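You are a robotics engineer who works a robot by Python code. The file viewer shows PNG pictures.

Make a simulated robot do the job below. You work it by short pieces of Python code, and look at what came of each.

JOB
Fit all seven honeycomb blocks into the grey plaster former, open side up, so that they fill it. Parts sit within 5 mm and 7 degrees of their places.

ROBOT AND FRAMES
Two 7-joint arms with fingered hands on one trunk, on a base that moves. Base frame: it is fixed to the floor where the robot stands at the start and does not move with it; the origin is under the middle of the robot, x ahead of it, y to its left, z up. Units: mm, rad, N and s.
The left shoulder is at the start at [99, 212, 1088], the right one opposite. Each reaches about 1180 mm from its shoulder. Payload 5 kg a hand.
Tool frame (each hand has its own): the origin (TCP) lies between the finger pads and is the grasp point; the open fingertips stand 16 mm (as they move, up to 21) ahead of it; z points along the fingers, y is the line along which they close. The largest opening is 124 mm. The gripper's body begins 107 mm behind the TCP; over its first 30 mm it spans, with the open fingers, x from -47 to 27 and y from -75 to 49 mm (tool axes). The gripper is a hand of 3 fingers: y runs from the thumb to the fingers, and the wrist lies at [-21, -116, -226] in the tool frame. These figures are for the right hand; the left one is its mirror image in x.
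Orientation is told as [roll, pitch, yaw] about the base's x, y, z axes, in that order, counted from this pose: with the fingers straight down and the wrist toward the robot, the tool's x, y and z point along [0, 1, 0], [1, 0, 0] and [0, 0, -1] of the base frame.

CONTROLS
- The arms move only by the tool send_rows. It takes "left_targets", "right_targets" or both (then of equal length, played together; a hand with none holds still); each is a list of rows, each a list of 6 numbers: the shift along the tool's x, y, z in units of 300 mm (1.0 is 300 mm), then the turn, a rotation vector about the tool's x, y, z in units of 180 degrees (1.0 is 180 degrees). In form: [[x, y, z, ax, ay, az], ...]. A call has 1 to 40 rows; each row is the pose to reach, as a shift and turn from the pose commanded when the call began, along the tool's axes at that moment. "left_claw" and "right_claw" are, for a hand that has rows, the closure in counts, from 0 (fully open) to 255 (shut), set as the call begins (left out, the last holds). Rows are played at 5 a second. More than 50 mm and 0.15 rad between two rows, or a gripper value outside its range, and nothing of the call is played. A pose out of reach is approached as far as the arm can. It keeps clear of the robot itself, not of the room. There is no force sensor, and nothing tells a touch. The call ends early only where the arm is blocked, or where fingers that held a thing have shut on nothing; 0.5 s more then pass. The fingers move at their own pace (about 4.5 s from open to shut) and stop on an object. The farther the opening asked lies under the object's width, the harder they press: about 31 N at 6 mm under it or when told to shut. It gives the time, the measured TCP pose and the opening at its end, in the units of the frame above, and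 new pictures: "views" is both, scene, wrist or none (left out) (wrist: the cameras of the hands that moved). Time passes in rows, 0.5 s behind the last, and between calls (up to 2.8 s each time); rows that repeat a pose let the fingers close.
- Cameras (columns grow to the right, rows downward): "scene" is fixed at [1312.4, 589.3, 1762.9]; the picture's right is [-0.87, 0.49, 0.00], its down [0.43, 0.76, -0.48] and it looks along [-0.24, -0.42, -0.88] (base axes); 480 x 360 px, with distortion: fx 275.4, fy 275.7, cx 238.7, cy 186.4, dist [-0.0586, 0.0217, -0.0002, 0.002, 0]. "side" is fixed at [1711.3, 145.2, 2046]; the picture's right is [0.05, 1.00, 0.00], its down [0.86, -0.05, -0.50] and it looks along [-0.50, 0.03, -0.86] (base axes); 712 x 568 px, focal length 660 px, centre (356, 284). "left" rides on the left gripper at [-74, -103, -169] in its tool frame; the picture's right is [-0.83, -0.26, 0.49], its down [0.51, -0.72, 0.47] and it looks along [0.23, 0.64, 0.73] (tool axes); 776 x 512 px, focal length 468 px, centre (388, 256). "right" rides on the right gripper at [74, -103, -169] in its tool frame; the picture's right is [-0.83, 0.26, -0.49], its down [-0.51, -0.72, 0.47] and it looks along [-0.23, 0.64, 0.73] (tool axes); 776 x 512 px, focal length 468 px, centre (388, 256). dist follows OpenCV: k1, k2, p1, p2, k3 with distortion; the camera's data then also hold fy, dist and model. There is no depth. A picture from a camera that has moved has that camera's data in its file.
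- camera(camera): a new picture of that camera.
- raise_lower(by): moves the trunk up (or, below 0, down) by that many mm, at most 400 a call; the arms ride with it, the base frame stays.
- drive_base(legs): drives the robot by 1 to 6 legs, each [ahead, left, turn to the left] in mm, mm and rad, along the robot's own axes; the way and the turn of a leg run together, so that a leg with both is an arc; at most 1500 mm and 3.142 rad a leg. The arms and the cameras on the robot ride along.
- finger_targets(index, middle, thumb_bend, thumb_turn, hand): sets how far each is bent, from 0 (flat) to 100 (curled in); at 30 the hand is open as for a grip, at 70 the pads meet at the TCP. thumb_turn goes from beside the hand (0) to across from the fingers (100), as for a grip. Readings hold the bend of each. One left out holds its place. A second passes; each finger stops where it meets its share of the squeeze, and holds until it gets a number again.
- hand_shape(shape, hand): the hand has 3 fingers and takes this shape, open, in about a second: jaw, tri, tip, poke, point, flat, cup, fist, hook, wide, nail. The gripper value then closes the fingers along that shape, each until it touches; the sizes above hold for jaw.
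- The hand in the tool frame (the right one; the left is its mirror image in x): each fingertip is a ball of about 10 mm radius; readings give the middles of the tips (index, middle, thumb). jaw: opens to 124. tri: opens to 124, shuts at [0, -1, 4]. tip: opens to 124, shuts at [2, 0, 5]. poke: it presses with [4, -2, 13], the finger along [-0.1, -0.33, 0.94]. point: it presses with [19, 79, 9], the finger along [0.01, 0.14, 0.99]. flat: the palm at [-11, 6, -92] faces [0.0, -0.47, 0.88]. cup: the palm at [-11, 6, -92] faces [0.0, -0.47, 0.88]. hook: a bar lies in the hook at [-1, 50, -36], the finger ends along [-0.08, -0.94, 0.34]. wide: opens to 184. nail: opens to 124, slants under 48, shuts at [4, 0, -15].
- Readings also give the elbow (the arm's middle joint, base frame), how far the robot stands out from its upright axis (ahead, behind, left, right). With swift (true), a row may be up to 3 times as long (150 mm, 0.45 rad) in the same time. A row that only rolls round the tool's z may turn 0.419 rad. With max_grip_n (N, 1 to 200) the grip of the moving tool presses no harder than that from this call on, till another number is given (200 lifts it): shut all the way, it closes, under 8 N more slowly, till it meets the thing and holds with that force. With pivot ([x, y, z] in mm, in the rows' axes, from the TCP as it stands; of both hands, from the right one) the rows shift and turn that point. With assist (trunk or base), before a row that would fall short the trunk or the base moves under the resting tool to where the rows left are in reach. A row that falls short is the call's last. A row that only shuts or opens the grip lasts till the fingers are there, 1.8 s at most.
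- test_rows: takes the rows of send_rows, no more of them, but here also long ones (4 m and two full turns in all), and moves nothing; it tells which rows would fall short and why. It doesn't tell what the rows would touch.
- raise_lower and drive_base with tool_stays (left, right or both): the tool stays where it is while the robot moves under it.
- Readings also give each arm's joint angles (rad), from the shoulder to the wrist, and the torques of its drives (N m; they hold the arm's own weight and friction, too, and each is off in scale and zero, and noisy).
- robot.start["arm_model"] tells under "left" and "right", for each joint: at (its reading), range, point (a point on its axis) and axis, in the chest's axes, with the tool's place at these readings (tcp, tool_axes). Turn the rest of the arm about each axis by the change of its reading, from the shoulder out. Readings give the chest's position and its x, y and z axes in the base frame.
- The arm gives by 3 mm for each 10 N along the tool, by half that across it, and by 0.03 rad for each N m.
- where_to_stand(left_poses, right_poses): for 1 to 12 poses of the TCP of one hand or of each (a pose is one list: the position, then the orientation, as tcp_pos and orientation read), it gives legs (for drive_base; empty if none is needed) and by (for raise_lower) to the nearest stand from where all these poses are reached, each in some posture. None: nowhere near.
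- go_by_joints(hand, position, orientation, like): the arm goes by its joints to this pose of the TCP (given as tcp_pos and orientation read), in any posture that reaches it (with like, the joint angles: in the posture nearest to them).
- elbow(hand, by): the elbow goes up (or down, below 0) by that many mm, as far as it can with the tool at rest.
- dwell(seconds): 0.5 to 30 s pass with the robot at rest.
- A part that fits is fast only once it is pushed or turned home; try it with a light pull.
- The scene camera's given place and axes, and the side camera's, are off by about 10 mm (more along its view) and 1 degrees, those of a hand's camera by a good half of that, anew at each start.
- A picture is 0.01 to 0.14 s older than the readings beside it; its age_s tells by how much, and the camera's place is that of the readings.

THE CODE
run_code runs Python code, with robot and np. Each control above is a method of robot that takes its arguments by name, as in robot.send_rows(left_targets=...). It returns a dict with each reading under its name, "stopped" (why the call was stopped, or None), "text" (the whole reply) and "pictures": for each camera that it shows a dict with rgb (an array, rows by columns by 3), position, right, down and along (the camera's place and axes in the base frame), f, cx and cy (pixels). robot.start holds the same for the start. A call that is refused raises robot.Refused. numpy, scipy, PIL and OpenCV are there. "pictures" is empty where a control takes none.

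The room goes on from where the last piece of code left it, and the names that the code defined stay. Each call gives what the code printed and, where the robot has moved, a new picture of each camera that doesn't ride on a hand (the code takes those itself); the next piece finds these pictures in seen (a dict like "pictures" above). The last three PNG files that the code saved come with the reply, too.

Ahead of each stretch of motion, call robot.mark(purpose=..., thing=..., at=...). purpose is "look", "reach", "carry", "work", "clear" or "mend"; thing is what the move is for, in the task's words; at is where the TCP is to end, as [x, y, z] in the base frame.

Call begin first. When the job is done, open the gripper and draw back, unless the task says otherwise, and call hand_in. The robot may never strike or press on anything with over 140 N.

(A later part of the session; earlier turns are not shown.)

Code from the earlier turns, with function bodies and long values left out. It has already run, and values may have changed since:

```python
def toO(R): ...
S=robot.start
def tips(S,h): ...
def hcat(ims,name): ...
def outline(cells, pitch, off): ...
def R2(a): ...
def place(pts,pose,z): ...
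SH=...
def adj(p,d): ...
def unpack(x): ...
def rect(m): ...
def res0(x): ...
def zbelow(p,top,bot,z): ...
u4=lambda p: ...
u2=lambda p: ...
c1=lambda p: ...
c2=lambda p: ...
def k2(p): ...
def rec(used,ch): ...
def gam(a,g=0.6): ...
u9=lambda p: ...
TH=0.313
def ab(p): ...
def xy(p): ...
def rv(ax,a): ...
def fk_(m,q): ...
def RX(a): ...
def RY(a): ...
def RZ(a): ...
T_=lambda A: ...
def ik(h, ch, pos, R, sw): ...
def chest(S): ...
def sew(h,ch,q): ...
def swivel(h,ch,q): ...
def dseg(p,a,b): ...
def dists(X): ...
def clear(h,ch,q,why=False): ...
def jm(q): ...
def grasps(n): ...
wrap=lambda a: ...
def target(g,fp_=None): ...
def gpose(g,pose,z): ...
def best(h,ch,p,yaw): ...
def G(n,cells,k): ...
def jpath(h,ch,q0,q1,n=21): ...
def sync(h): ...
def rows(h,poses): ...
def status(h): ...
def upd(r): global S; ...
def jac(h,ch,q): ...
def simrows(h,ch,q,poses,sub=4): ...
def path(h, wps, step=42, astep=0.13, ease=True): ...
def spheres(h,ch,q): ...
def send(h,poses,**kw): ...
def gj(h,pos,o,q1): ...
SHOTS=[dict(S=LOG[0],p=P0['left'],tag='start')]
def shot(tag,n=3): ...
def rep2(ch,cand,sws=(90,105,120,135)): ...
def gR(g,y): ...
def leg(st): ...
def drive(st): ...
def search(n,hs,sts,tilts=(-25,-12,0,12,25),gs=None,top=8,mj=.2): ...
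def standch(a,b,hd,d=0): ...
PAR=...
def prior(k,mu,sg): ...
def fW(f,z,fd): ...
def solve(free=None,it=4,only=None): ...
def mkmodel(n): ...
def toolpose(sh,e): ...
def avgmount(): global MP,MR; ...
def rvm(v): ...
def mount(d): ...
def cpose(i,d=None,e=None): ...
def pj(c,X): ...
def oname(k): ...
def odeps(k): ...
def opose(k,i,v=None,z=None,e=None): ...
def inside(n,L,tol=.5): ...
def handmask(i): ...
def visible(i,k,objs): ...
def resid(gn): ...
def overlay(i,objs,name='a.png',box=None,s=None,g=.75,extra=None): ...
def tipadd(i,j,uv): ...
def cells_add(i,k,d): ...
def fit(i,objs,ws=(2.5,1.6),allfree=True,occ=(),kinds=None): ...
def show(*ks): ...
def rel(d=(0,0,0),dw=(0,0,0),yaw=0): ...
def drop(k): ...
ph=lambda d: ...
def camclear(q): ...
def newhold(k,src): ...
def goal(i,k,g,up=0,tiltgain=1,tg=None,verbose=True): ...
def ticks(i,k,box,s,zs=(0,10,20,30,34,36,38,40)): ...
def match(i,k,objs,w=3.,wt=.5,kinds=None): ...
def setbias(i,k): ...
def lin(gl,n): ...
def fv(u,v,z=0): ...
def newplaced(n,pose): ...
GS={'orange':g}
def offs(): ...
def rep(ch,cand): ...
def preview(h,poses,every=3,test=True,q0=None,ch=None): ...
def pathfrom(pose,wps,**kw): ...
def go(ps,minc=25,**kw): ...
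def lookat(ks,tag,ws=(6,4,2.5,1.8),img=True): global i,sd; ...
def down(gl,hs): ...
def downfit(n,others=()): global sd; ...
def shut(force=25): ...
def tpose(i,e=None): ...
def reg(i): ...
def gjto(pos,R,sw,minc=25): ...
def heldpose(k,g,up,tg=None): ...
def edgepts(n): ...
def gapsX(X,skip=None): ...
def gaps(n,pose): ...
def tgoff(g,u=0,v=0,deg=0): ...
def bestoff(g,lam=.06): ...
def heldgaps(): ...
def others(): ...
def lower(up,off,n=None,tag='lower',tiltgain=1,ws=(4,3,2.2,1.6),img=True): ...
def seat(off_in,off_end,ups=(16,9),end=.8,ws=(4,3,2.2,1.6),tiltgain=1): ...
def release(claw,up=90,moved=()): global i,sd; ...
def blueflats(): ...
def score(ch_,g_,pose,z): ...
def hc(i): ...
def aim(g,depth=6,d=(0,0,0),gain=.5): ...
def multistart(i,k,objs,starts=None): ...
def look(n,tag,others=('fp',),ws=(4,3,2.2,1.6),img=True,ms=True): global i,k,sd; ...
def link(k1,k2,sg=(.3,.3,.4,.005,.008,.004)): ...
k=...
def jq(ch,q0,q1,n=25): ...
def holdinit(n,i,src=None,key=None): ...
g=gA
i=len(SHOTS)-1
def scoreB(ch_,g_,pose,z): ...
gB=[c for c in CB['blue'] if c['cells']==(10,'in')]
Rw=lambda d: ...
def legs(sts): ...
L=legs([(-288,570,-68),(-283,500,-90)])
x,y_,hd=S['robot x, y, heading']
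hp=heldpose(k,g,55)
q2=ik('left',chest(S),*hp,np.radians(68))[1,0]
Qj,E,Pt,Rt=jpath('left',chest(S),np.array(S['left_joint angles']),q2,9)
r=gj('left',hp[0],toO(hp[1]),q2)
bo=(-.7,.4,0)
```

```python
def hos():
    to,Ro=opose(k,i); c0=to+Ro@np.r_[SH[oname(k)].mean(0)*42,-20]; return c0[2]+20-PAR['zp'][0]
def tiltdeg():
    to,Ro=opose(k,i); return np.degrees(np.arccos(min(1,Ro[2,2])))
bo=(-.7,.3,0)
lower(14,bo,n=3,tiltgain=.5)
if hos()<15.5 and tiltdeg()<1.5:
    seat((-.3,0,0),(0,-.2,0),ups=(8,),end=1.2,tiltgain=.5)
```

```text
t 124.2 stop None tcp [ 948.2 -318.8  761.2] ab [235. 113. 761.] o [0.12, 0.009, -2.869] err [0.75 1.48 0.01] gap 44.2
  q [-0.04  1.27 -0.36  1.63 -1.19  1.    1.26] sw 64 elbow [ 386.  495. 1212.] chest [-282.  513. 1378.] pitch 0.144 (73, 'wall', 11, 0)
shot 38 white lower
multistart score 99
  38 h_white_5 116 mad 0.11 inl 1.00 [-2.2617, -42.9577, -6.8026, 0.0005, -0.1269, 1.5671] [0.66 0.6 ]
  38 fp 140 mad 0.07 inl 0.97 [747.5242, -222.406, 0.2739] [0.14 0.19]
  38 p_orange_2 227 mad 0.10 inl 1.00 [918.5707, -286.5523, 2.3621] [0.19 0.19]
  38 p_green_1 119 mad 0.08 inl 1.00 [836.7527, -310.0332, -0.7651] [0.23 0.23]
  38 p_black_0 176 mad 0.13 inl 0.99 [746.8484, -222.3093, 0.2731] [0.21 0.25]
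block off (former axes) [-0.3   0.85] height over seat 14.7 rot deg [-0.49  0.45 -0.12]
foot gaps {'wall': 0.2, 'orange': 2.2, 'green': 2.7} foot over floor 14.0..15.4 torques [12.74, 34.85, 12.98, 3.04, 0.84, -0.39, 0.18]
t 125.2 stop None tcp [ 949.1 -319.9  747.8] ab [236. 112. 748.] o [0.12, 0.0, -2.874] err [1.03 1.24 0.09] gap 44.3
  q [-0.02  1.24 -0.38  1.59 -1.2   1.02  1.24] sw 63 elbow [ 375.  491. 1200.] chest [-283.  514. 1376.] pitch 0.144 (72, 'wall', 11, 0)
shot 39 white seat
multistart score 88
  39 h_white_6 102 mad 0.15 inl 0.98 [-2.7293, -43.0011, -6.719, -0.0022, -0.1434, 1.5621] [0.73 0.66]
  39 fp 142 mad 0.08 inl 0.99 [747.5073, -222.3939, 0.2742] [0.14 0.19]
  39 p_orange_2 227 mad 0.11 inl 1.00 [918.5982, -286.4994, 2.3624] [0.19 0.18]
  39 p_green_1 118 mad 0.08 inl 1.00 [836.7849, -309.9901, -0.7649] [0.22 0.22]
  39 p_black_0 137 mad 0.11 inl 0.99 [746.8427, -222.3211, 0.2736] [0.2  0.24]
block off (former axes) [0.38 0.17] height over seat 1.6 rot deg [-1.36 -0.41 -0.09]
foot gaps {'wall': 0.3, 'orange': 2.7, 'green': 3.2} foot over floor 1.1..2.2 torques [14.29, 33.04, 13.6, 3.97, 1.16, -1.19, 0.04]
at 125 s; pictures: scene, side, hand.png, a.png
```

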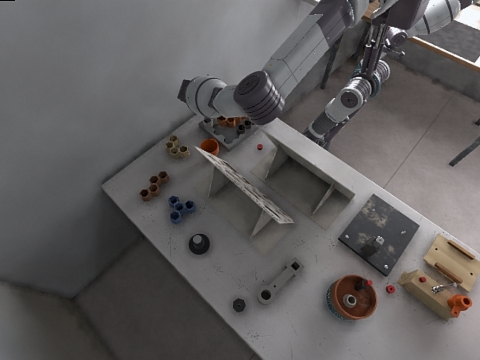

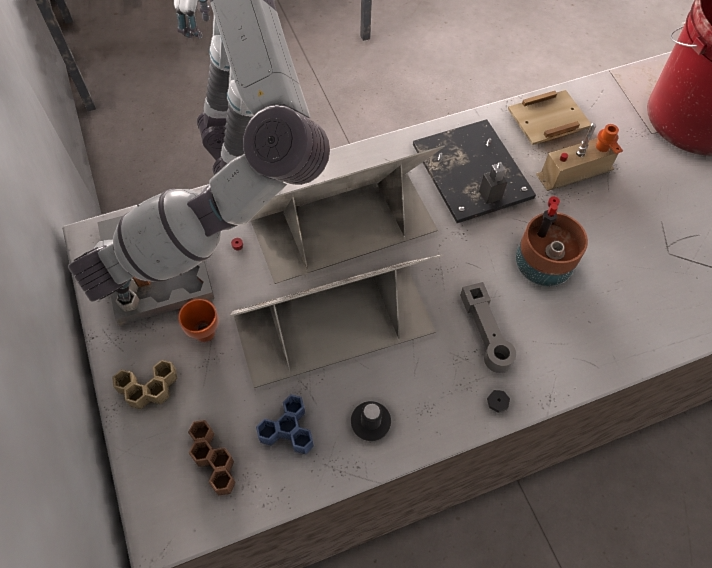

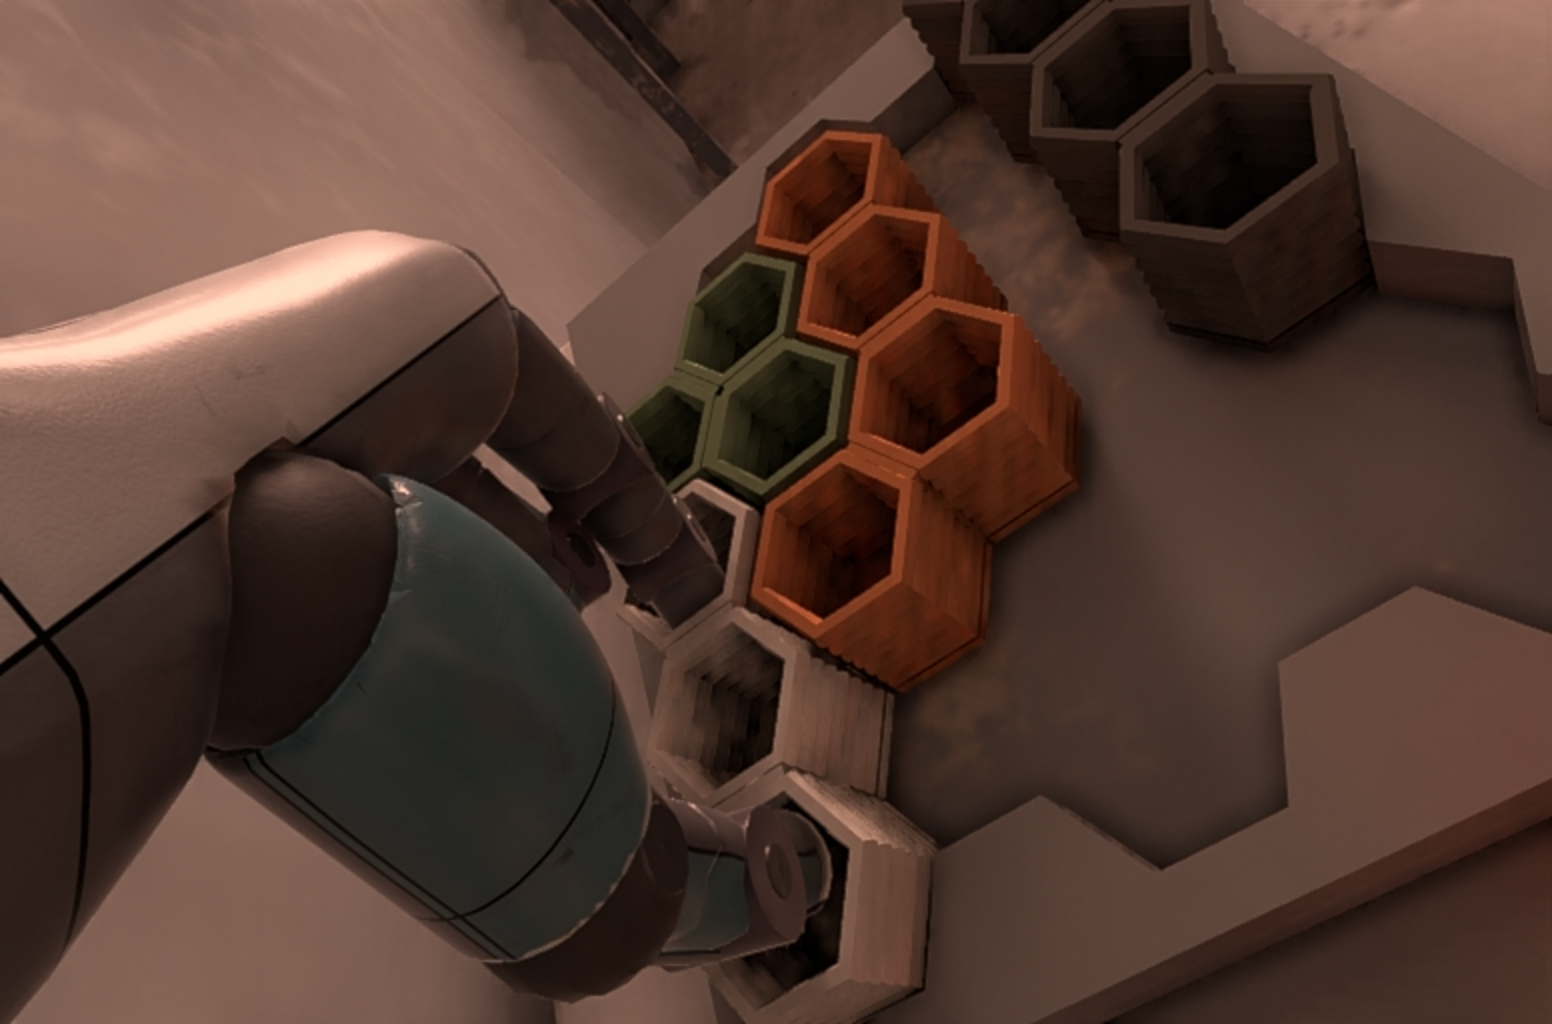

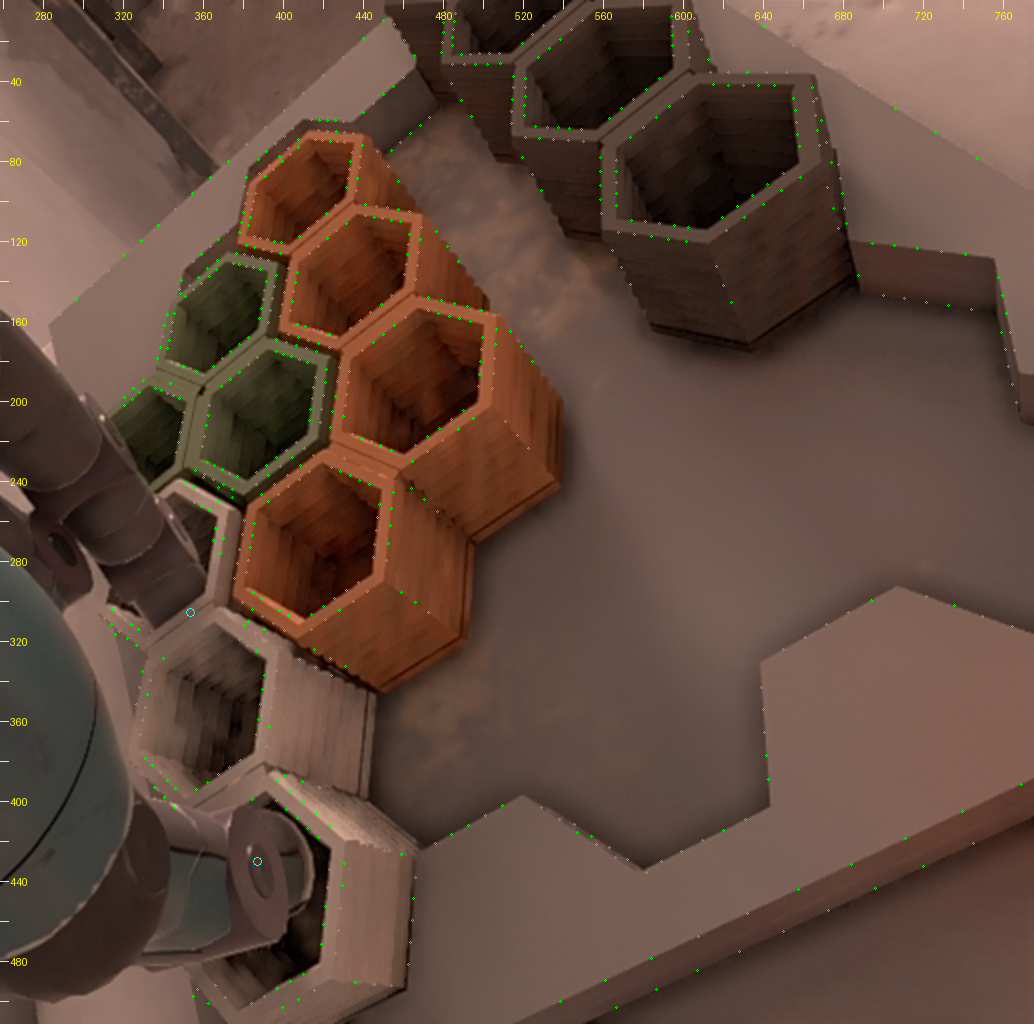

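```python
release(141)
```

```text
t 126.7 stop None tcp [ 949.4 -321.5  747.5] ab [236. 110. 748.] o [0.12, 0.002, -2.874] err [ 1.33 -0.36 -0.21] gap 55.7
  q [-0.02  1.23 -0.38  1.59 -1.21  1.02  1.24] sw 63 elbow [ 378.  489. 1200.] chest [-283.  513. 1376.] pitch 0.144 (71, 'wall', 11, 0)
[[0.1, 36.9, 5.4], [13.1, -4.3, -63.4], [0.1, -39.5, 4.1]]
t 128.0 stop None tcp [ 948.7 -321.5  837.6] ab [235. 110. 838.] o [0.123, 0.005, -2.875] err [ 0.63 -0.36 -0.11] gap 55.1
  q [-0.15  1.45 -0.28  1.74 -1.04  0.95  1.28] sw 72 elbow [ 400.  483. 1297.] chest [-282.  513. 1378.] pitch 0.144 (71, 'wall', 11, 0)
shot 40 white placed
  40 fp 188 mad 0.11 inl 0.97 [747.5391, -222.3912, 0.2744] [0.13 0.18]
  40 p_orange_3 229 mad 0.10 inl 1.00 [918.5253, -286.5531, 2.3617] [0.23 0.25]
  40 p_green_2 155 mad 0.12 inl 1.00 [836.7321, -309.9978, -0.7653] [0.28 0.3 ]
  40 p_black_1 236 mad 0.13 inl 1.00 [746.8393, -222.3066, 0.2734] [0.26 0.3 ]
  40 p_white_0 161 mad 0.13 inl 0.96 [989.0162, -306.3048, -2.8686] [0.25 0.32]
   orange off [0.4  1.36] deg -0.40
   green off [-0.79  0.78] deg 0.43
   black off [-0.65  0.21] deg -0.05
   white off [-0.29 -0.65] deg -0.08
zp [752.88] +- [0.45]
at 128 s; pictures: scene, side, hand.png, a.png
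```

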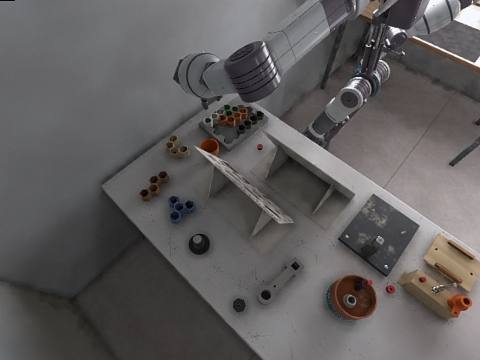

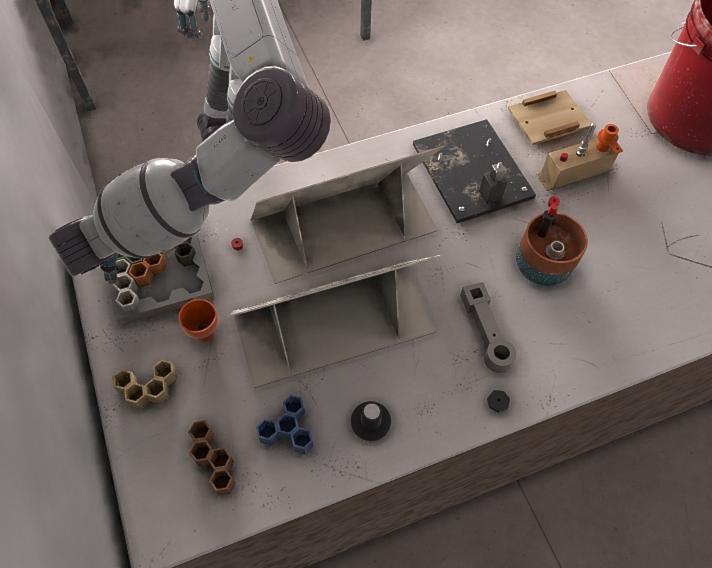

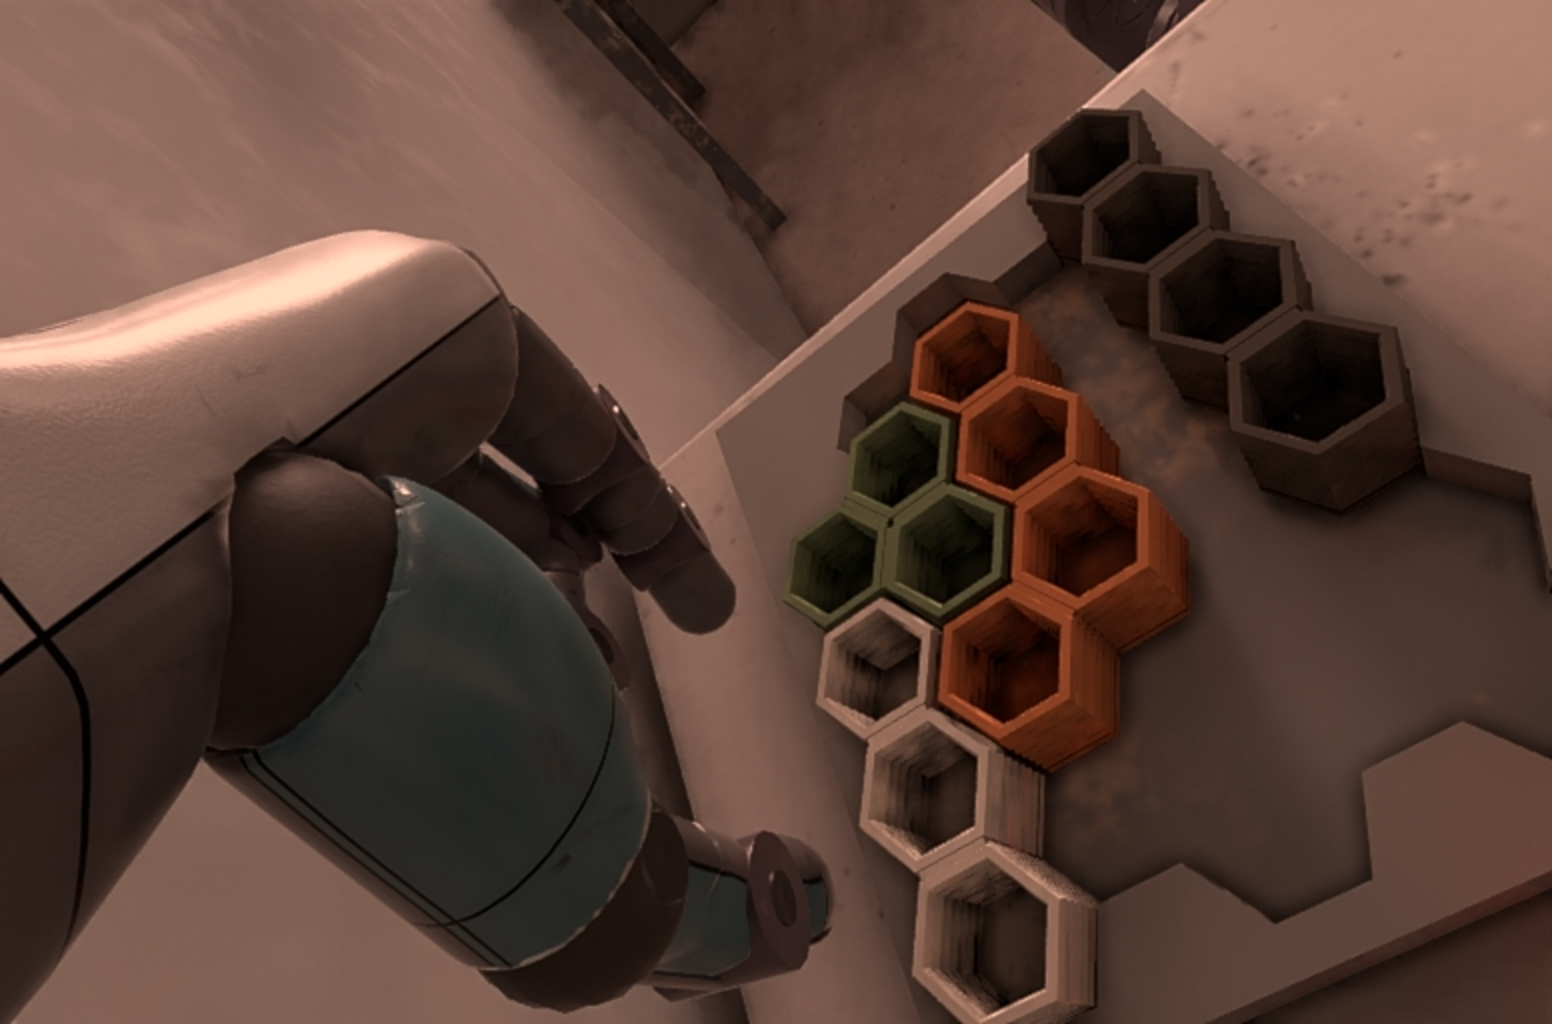

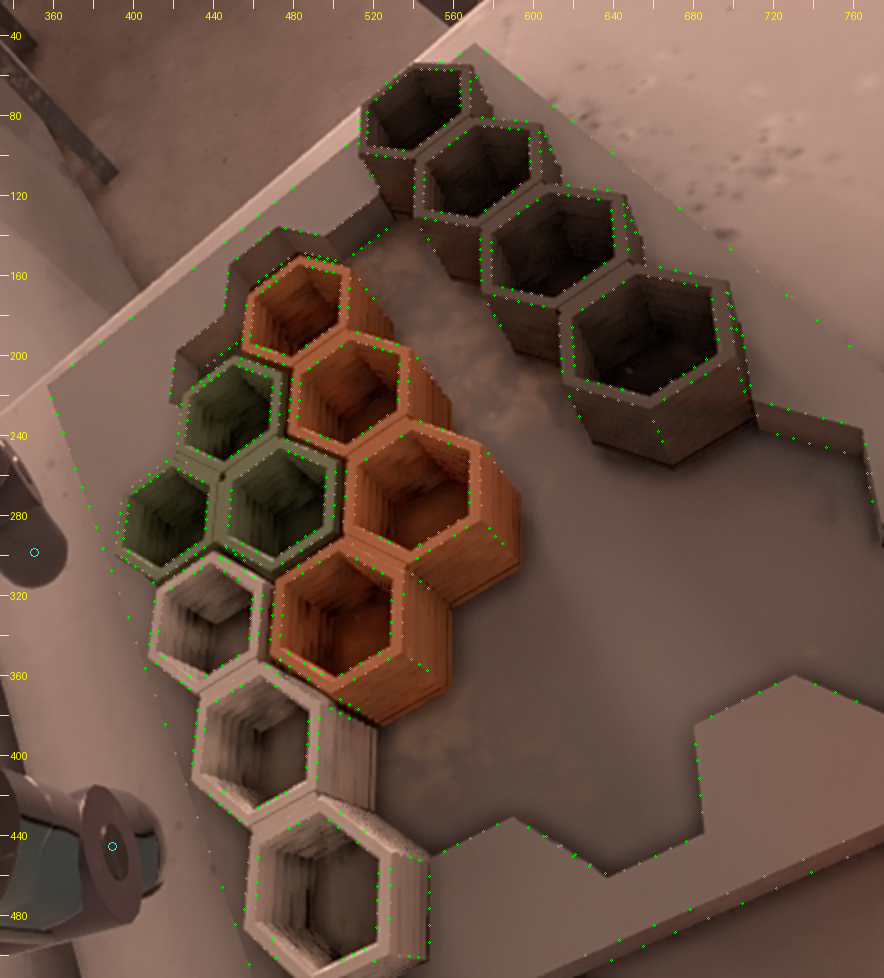

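```python
ch=chest(S)
g=dict(gB[2]); print(g)
for tl in (-8,-4,0,4): rep(ch,[dict(g,tilt=tl)])
pk,yk=gpose(g,PAR['t_blue'],737); Rk=gR(g,yk)
ps=path('left',[(xy([420,160,905]),ph(205)),(xy([630,250,890]),ph(245)),(pk+[0,0,80],Rk)])
Q=preview('left',ps,2)
dn=pathfrom(ps[-1],[(pk,Rk)]); preview('left',dn,2,q0=Q[-1])
for sw in (90,100,110):
    q1=ik('left',ch,pk+[0,0,85],Rk,np.radians(sw))[1,0]; print(sw,q1,np.round(jq(ch,np.array(S['left_joint angles']),q1))); Qd=simrows('left',ch,q1,dn); print(Qd[-1],clear('left',ch,Qd,True))
```

```text
{'n': 'blue', 'loc': array([-1.4 , -2.42]), 'ya': -2.0943951023931953, 'k': 5, 'c0': 9, 'cells': (10, 'in')}
blue   (10, 'in') 5  -8  |  -95 ------001....3333.... ------00112223333.... |  177 ....---36777......... ....---36777.........
blue   (10, 'in') 5  -4  |  -95 ------001....444..... ------0012334444..... |  177 ...---025777......... ...---025777.........
blue   (10, 'in') 5   0  |  -95 ------012....444..... ------0122334444..... |  177 ...----24777......... ...----24777.........
blue   (10, 'in') 5   4  |  -95 ------001....34...... ------001223334...... |  177 ...----14777......... ...----14777.........
0 [253. 115. 848.] phi 180 [-0.22  1.52 -0.26  1.73 -0.92  0.9   1.24] sw 76 (77, 'wall', 11) jm 0.78 cam 106
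2 [323. 131. 883.] phi -170 [-0.2   1.75 -0.47  1.66 -0.49  0.83  1.05] sw 91 (99, 'wall', 11) jm 0.82 cam 110
4 [396. 152. 903.] phi -159 [-0.09  1.82 -0.68  1.55 -0.26  0.86  0.99] sw 96 (107, 'board2', 16) jm 0.75 cam 110
6 [472. 175. 904.] phi -147 [-0.03  1.81 -0.83  1.41 -0.07  0.89  0.95] sw 99 (77, 'board2', 16) jm 0.75 cam 110
8 [548. 197. 901.] phi -134 [-0.01  1.78 -0.92  1.25  0.08  0.92  0.97] sw 101 (66, 'board2', 20) jm 0.79 cam 109
10 [615. 231. 894.] phi -120 [ 0.01  1.74 -1.04  1.1   0.26  0.93  1.01] sw 105 (81, 'board2', 20) jm 0.82 cam 109
12 [649. 289. 870.] phi -107 [ 0.02  1.73 -1.23  1.08  0.54  0.89  0.95] sw 114 (73, 'board2', 16) jm 0.84 cam 110
14 [670. 342. 827.] phi -97 [ 0.01  1.66 -1.35  1.01  0.75  0.88  0.91] sw 120 (54, 'board2', 16) jm 0.91 cam 110
15 [674. 353. 817.] phi -95 [ 0.    1.64 -1.37  0.99  0.79  0.88  0.9 ] sw 121 (52, 'board2', 16) jm 0.93 cam 110
worst (52, 'board2', 16, 15) n 16 jm 0.74 cam 106
every row is in reach
0 [674. 353. 801.] phi -95 [ 0.01  1.6  -1.36  0.95  0.77  0.88  0.91] sw 120 (52, 'board2', 16) jm 0.92 cam 110
2 [674. 353. 749.] phi -95 [ 0.03  1.48 -1.34  0.82  0.71  0.88  0.94] sw 117 (53, 'board2', 9) jm 0.78 cam 110
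3 [674. 353. 737.] phi -95 [ 0.04  1.45 -1.34  0.78  0.69  0.89  0.95] sw 116 (44, 'board2', 9) jm 0.74 cam 110
worst (44, 'board2', 9, 3) n 4 jm 0.74 cam 110
code78:3: RuntimeWarning: invalid value encountered in arccos
  return clear('left',ch,Q).min(),dseg(Pt,Pt[0],Pt[-1]).max(),min(Pt[0,2],Pt[-1,2])-Pt[:,2].min(),np.degrees(np.arccos(-Rt[:,2,2])).max(),camclear(Q).min()
90 [-1.43  1.34  0.57  1.    0.09  0.77  1.24] [-24.  61.  52.  nan 105.]
[-0.58  1.36 -0.4   0.78  0.25  0.82  1.12] (40, 'board2', 9, 3)
100 [-1.67  1.41  0.64  1.    0.33  0.79  1.11] [-27.  64.  52.  nan 105.]
[-1.67  1.83 -0.12  0.89  1.34  1.07  0.68] (52, 'board2', 16, 0)
110 [-2.1   1.47  0.92  1.    0.55  0.82  1.01] [-34.  68.  48.  nan 105.]
[-2.1   1.79  0.34  0.78  1.24  1.05  0.81] (41, 'board2', 9, 3)
at 128 s; pictures: scene, side
```

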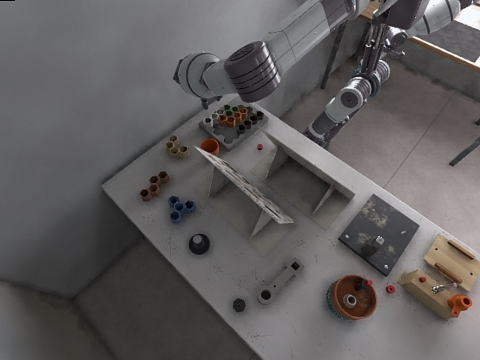

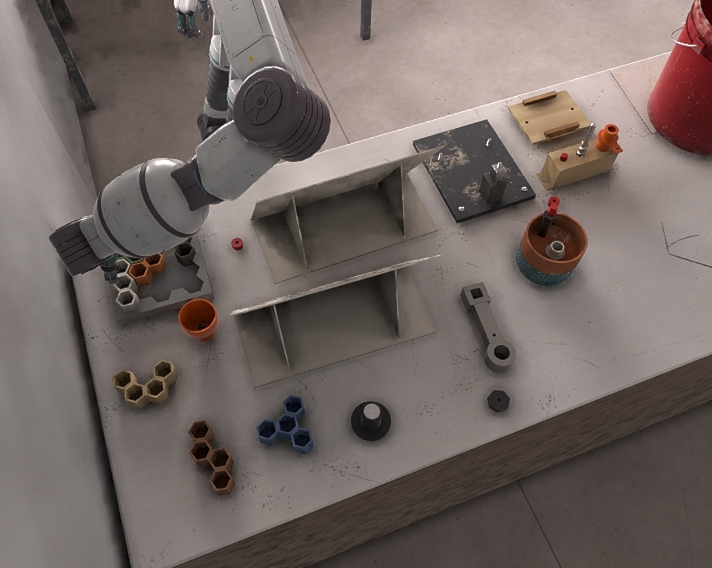

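```python
GS['blue']=g
robot.mark(purpose='reach',thing='blue honeycomb block',at=pk.tolist())
ps=path('left',[(xy([420,160,905]),ph(205)),(xy([630,250,890]),ph(245)),(pk+[0,0,60],Rk)])
go(ps,left_claw=150)
lookat(['t_blue'],'blue hover',(8,6,4,2.5,1.8)); print(S['left_fingertips'])
gl=aim(g,5); preview('left',down(gl,[40,24,10,0]),1)
```

```text
t 131.7 stop None tcp [1291.1   44.7  796.1] ab [674. 353. 796.] o [-0.003, -0.002, -1.35] err [-0.29  0.12 -0.9 ] gap 52.1
  q [-0.02  1.59 -1.34  0.94  0.77  0.88  0.91] sw 120 elbow [ 406.  489. 1351.] chest [-281.  513. 1378.] pitch 0.144 (53, 'board2', 16, 0)
shot 41 blue hover
  41 t_blue 208 mad 0.25 inl 0.94 [1290.8362, 47.1662, 0.7461] [0.31 0.4 ]
[[-0.2, 34.9, 5.3], [13.5, -4.0, -55.9], [0.2, -37.1, 3.4]]
grasp point in tool [ 1.1   1.45 59.7 ] cmd-true [ 0.3  -0.78  0.8 ]
0 [674. 353. 777.] phi -95 [-0.01  1.55 -1.33  0.9   0.75  0.87  0.92] sw 119 (57, 'board2', 16) jm 0.86 cam 110
1 [675. 352. 761.] phi -95 [ 0.    1.51 -1.32  0.86  0.72  0.87  0.93] sw 117 (64, 'board2', 9) jm 0.82 cam 110
2 [675. 352. 747.] phi -95 [ 0.01  1.48 -1.32  0.81  0.7   0.88  0.94] sw 116 (52, 'board2', 9) jm 0.78 cam 110
3 [675. 352. 737.] phi -95 [ 0.02  1.45 -1.31  0.78  0.68  0.88  0.95] sw 115 (44, 'board2', 9) jm 0.75 cam 110
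worst (44, 'board2', 9, 3) n 4 jm 0.75 cam 110
every row is in reach
at 132 s; pictures: scene, side, hand.png, a.png
```

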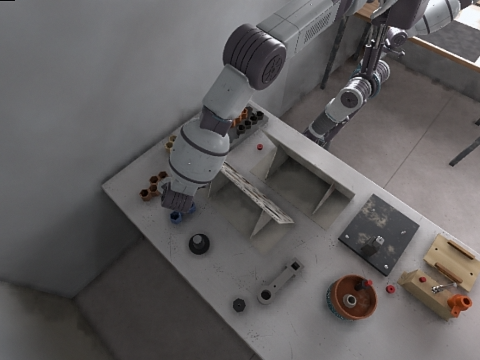

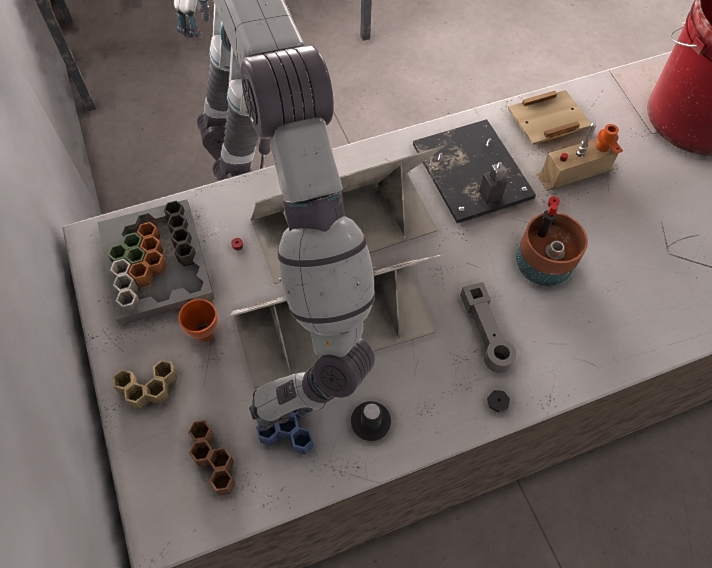

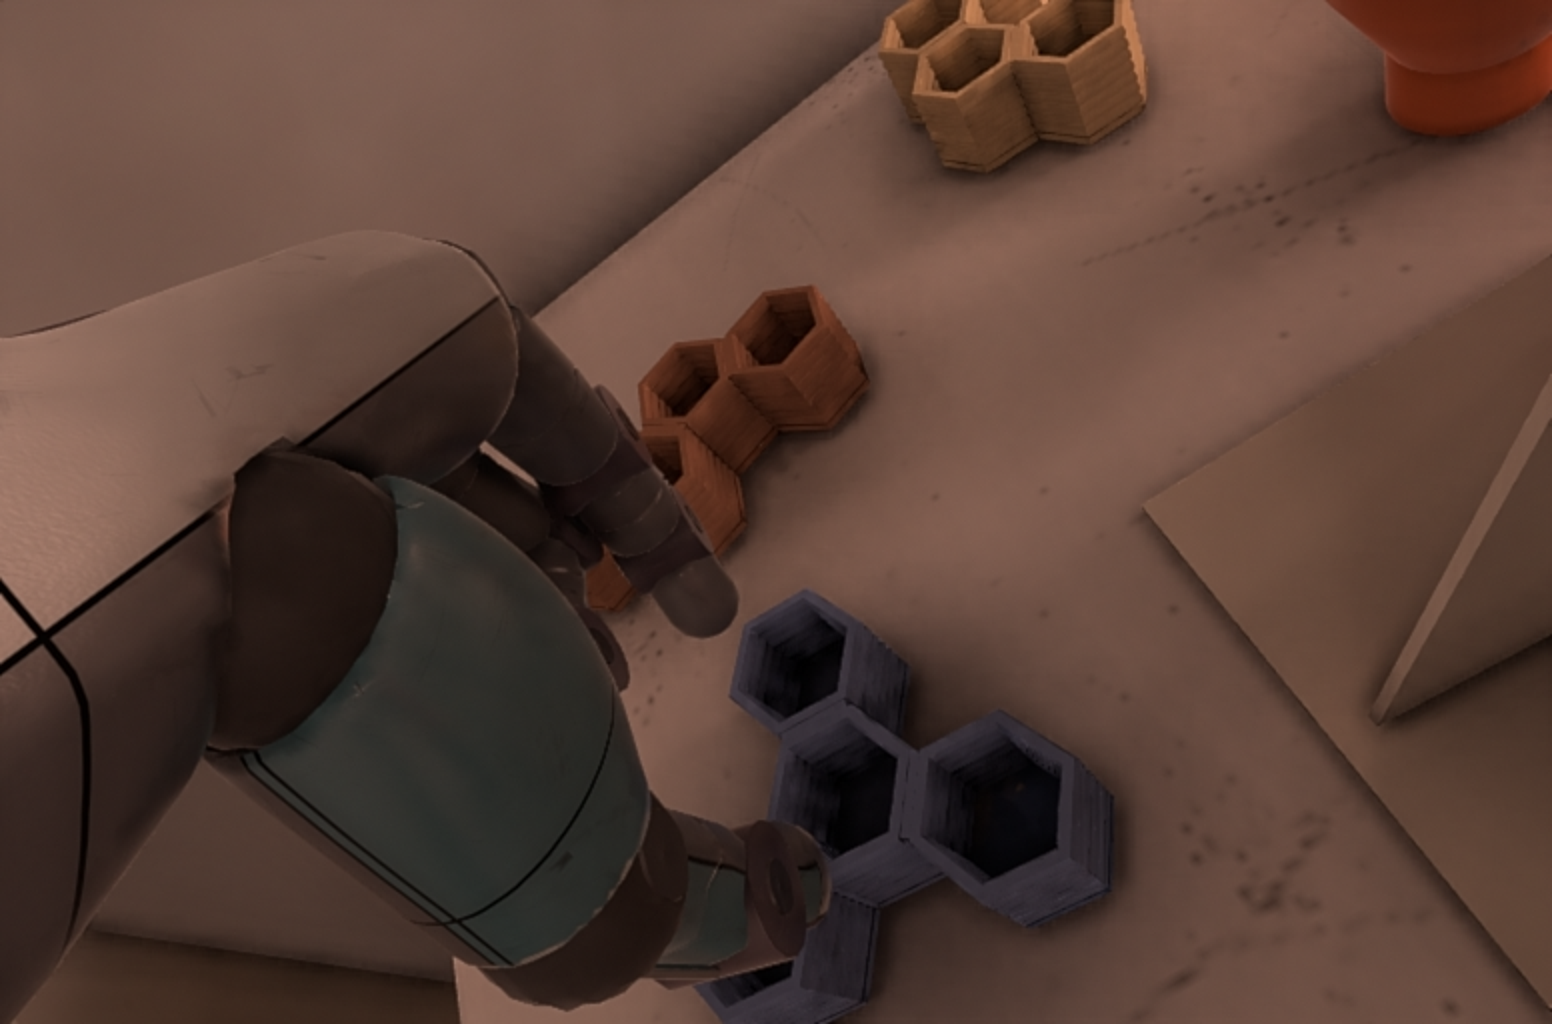

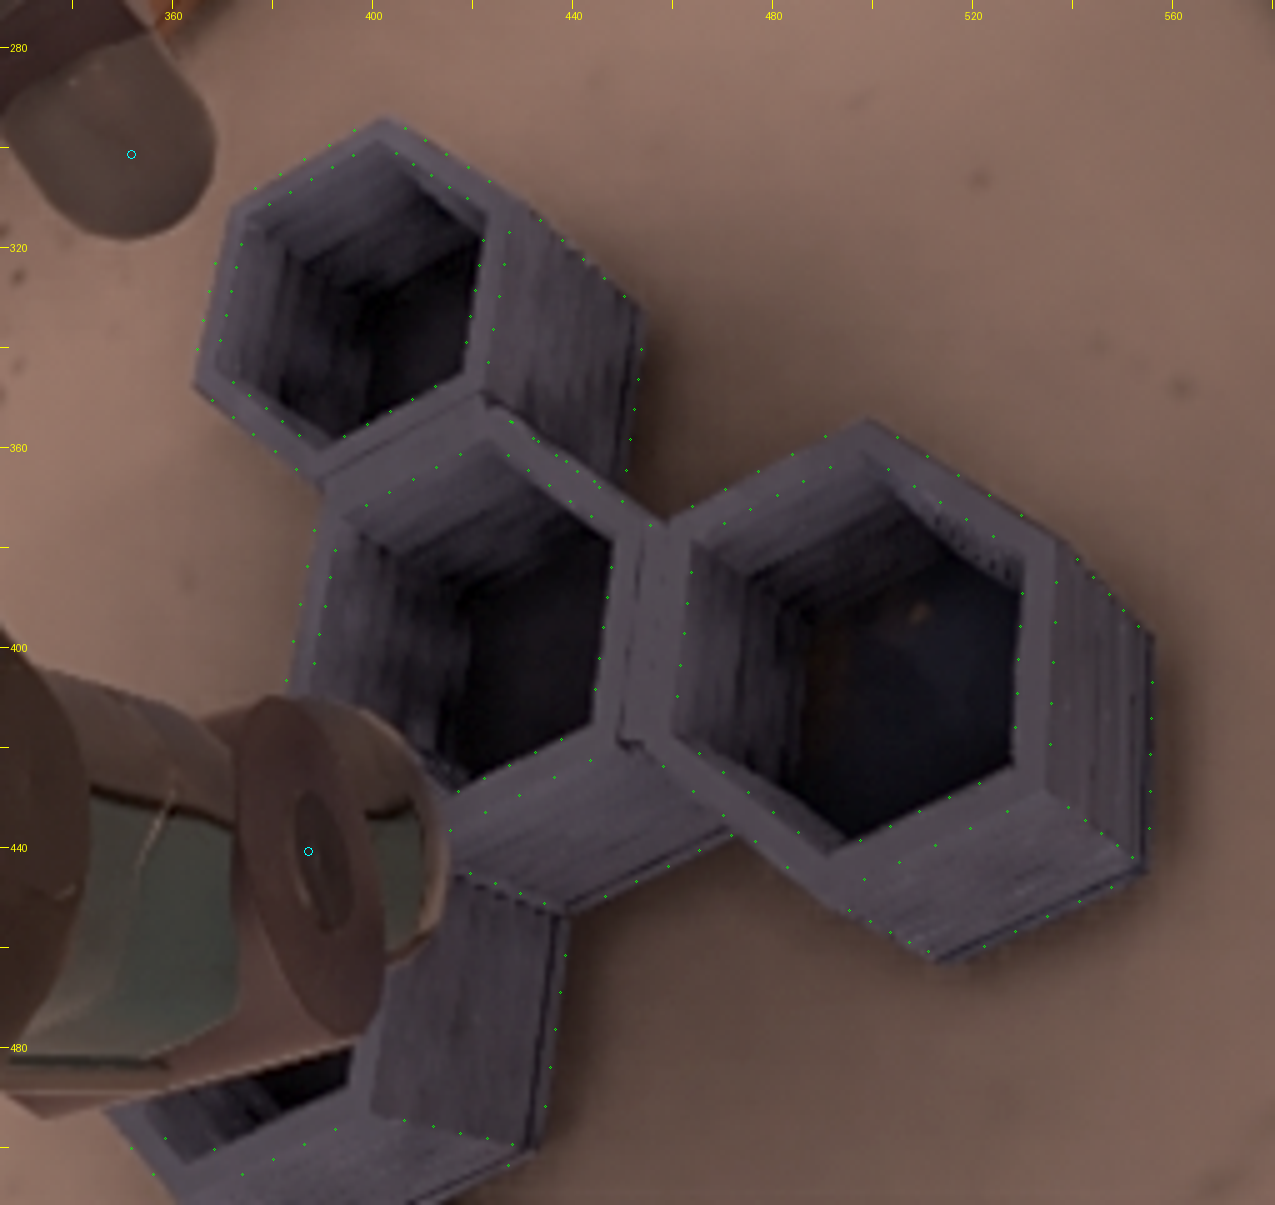

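```python
gl=aim(g,5,d=(-.6,.4,0)); go(down(gl,[40,22,9,0]),minc=12)
shot('blue down'); i=len(SHOTS)-1; kk=downfit('blue'); print(S['left_fingertips'],S['left_joint torques'])
t_,R_=tpose(i); gp=R_.T@(gpose(g,PAR[kk],PAR['zb'][0])[0]-t_)
if abs(gp[0])<2.2 and abs(gp[1]+1)<2.5 and gp[2]<-3:
    shut(); look('blue','shut',others=())
```

```text
grasp point in tool [ 0.5   1.86 59.71] cmd-true [ 0.3  -0.78  0.8 ]
t 132.9 stop None tcp [1294.2   42.2  734.3] ab [676. 350. 734.] o [0.001, -0.005, -1.344] err [ 2.2  -1.01 -2.59] gap 51.8
  q [ 0.02  1.45 -1.3   0.77  0.67  0.88  0.96] sw 115 elbow [ 399.  498. 1278.] chest [-281.  513. 1378.] pitch 0.144 (43, 'board2', 9, 0)
shot 42 blue down
  42 t_blue_d42 154 mad 0.22 inl 0.88 [1290.3422, 47.8492, 0.7474] [0.55 0.56]
grasp point (top) in tool [-2.48 -3.1  -6.97] moved [-0.5  0.7  0. ]
[[-0.2, 34.9, 5.3], [13.5, -4.0, -55.9], [0.2, -37.1, 3.4]] [0.44, 49.0, 1.19, -13.26, 0.54, 0.28, 0.14]
at 133 s; pictures: scene, side, hand.png, b.png
```

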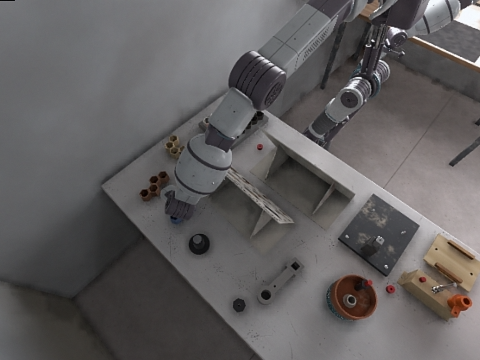

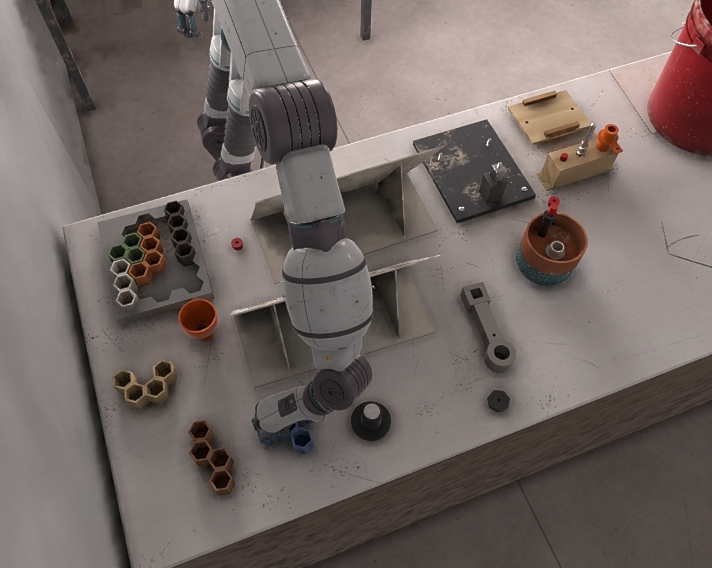

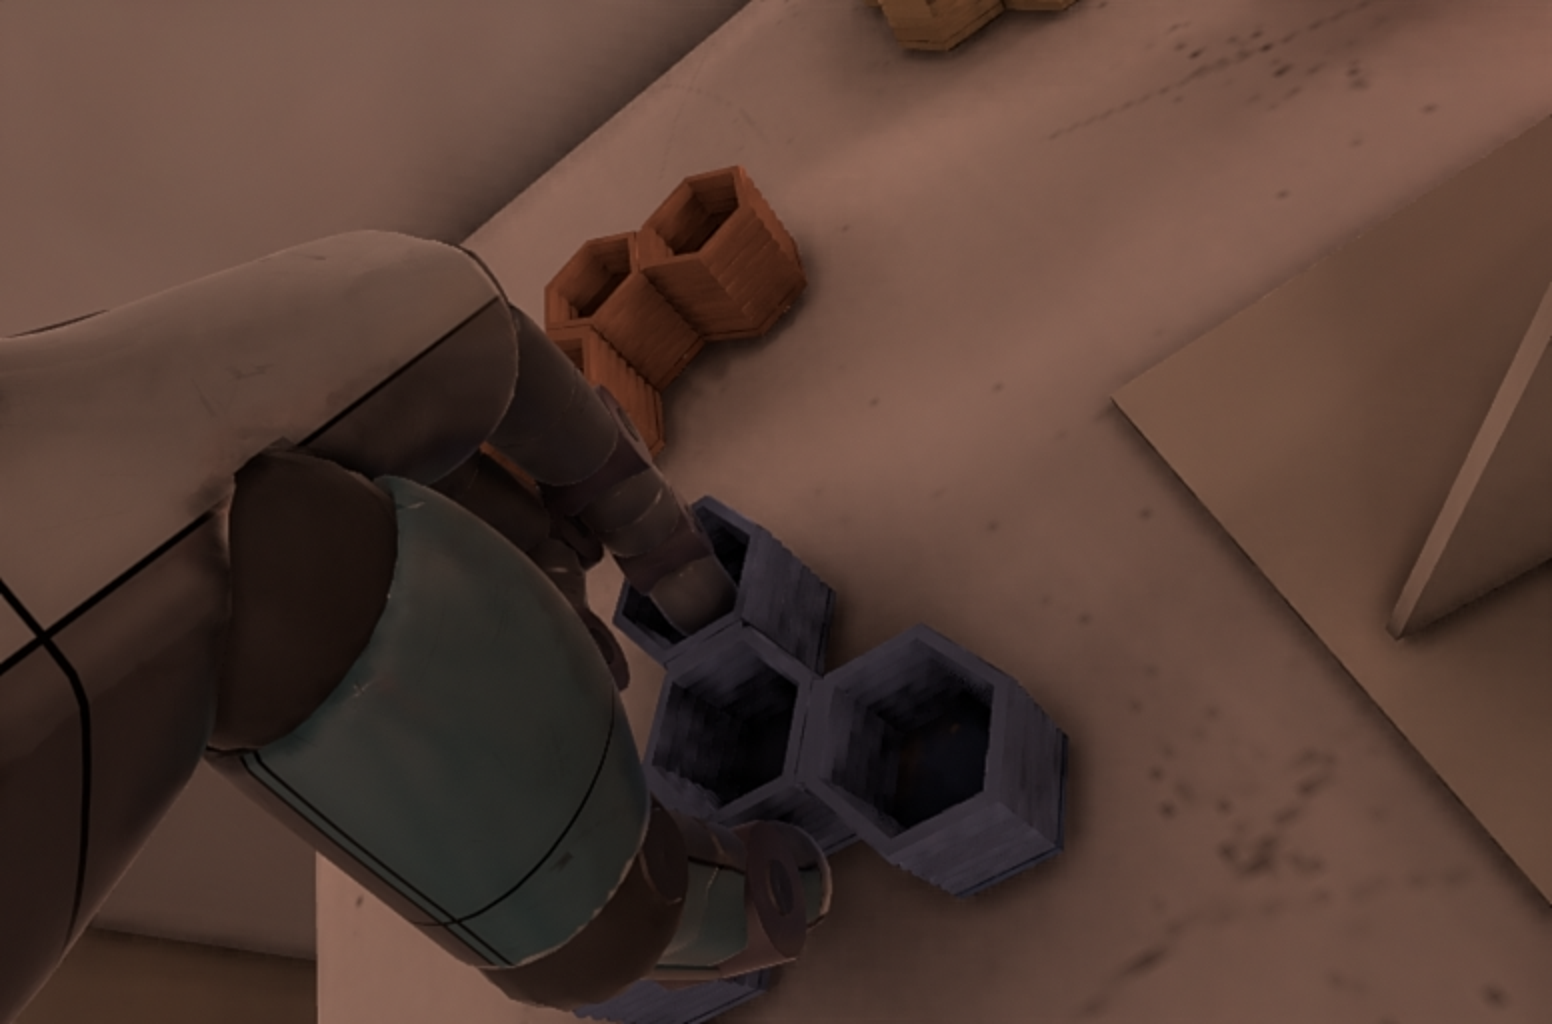

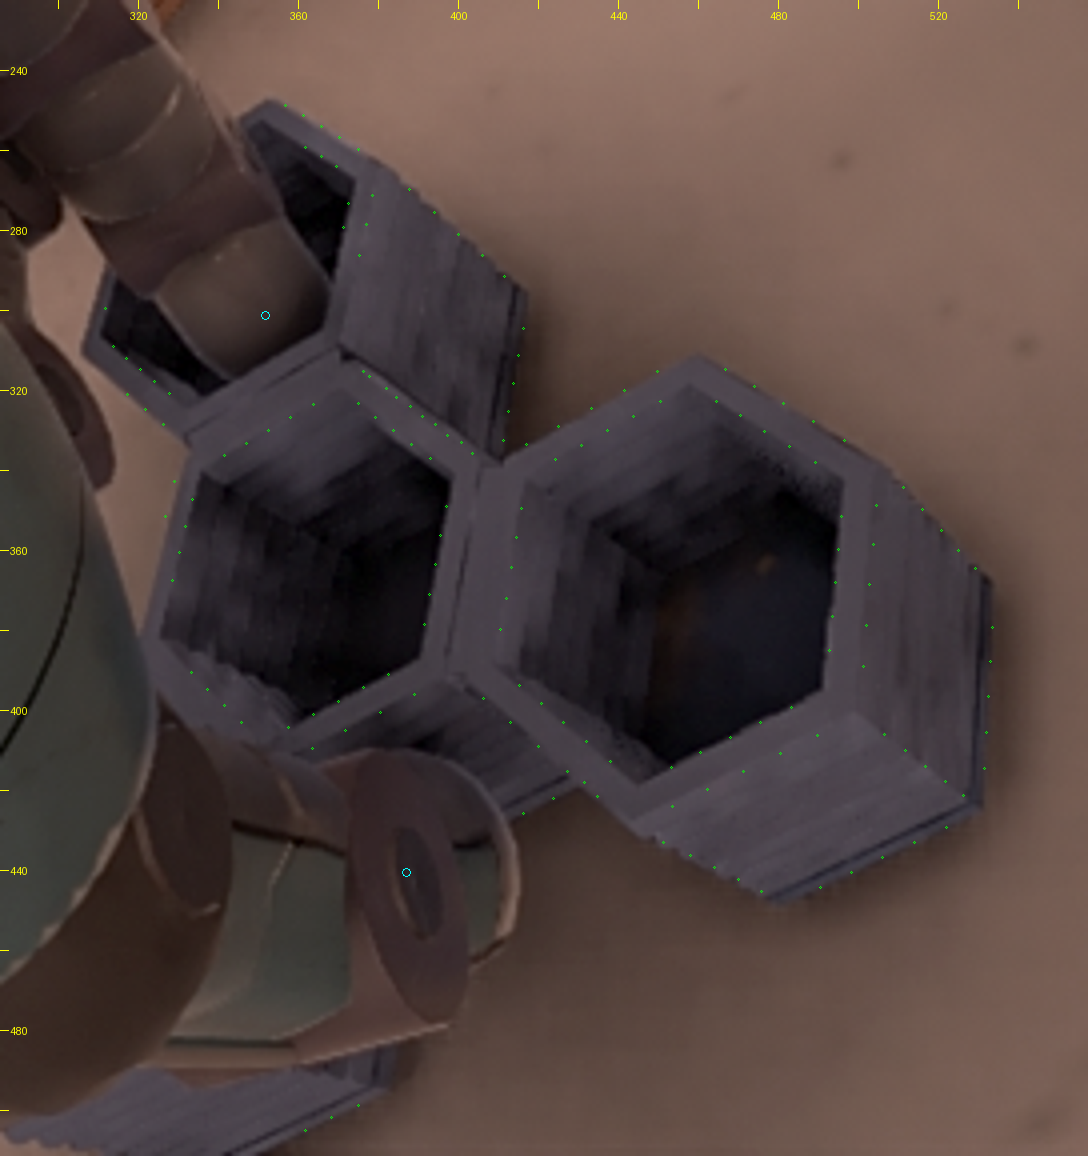

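```python
r=robot.camera(camera='left'); print([k_ for k_ in r.keys()]); print(r['pictures']['left']['position'],SHOTS[-1]['p']['position'])
print(np.abs(r['pictures']['left']['rgb'].astype(float)-SHOTS[-1]['p']['rgb'])[240:450,300:550].mean())
import cv2
a_=cv2.cvtColor(r['pictures']['left']['rgb'],cv2.COLOR_RGB2GRAY).astype(np.float32)[280:470,420:560]; b_=cv2.cvtColor(SHOTS[-1]['p']['rgb'],cv2.COLOR_RGB2GRAY).astype(np.float32)[280:470,420:560]
print(cv2.phaseCorrelate(a_,b_)); print(PAR['e42'],PAR['e41'])
```

```text
['stopped', 'text', 'taken', 'pictures']
[1198.4  127.   902.2] [1198.4  127.   902.2]
2.3793460317460315
((0.005964396472606381, -0.010233090633306574), 0.9238080250927143)
[ 0.01 -0.02  0.05 -0.08 -0.08 -0.  ] [-0.09  0.14 -0.19 -0.08 -0.12 -0.03]
at 133 s; pictures: none, as the robot has not moved
```

```python
send('left',[rel(d=(-1.8,-1.6,-.5))])
shut(); 
PAR['h_blue_0'][:3]+=[1.8,1.8,.5]
look('blue','shut',others=())
t_,R_=tpose(i); to,Ro=opose(k,i); print('cog in tool',R_.T@(to-t_))
```

```text
t 133.4 stop None tcp [1290.1   43.5  736.1] ab [672. 353. 736.] o [0.003, -0.005, -1.343] err [ 0.21 -0.87 -1.29] gap 51.8
  q [ 0.01  1.46 -1.3   0.79  0.69  0.88  0.94] sw 116 elbow [ 400.  498. 1284.] chest [-281.  514. 1378.] pitch 0.144 (44, 'board2', 9, 0)
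t 134.7 stop None tcp [1289.9   43.6  735.8] ab [672. 353. 736.] o [0.001, -0.005, -1.343] err [ 0.01 -0.77 -1.59] gap 40.7
  q [ 0.01  1.45 -1.3   0.79  0.69  0.88  0.95] sw 116 elbow [ 402.  501. 1281.] chest [-281.  514. 1378.] pitch 0.144 (43, 'board2', 9, 0)
[[-1.2, 28.9, 4.5], [12.9, -4.1, -64.6], [-0.5, -31.0, 3.0]] [57.0, 97.0, 57.0, 100.0]
shot 43 blue shut
multistart score 129
  43 h_blue_1 140 mad 0.07 inl 1.00 [-0.0734, -3.9404, -6.089, 0.0051, -0.0053, -0.5035] [0.28 0.39]
cog in tool [-0.07 -3.94 -6.09]
at 135 s; pictures: scene, side, hand.png, a.png
```

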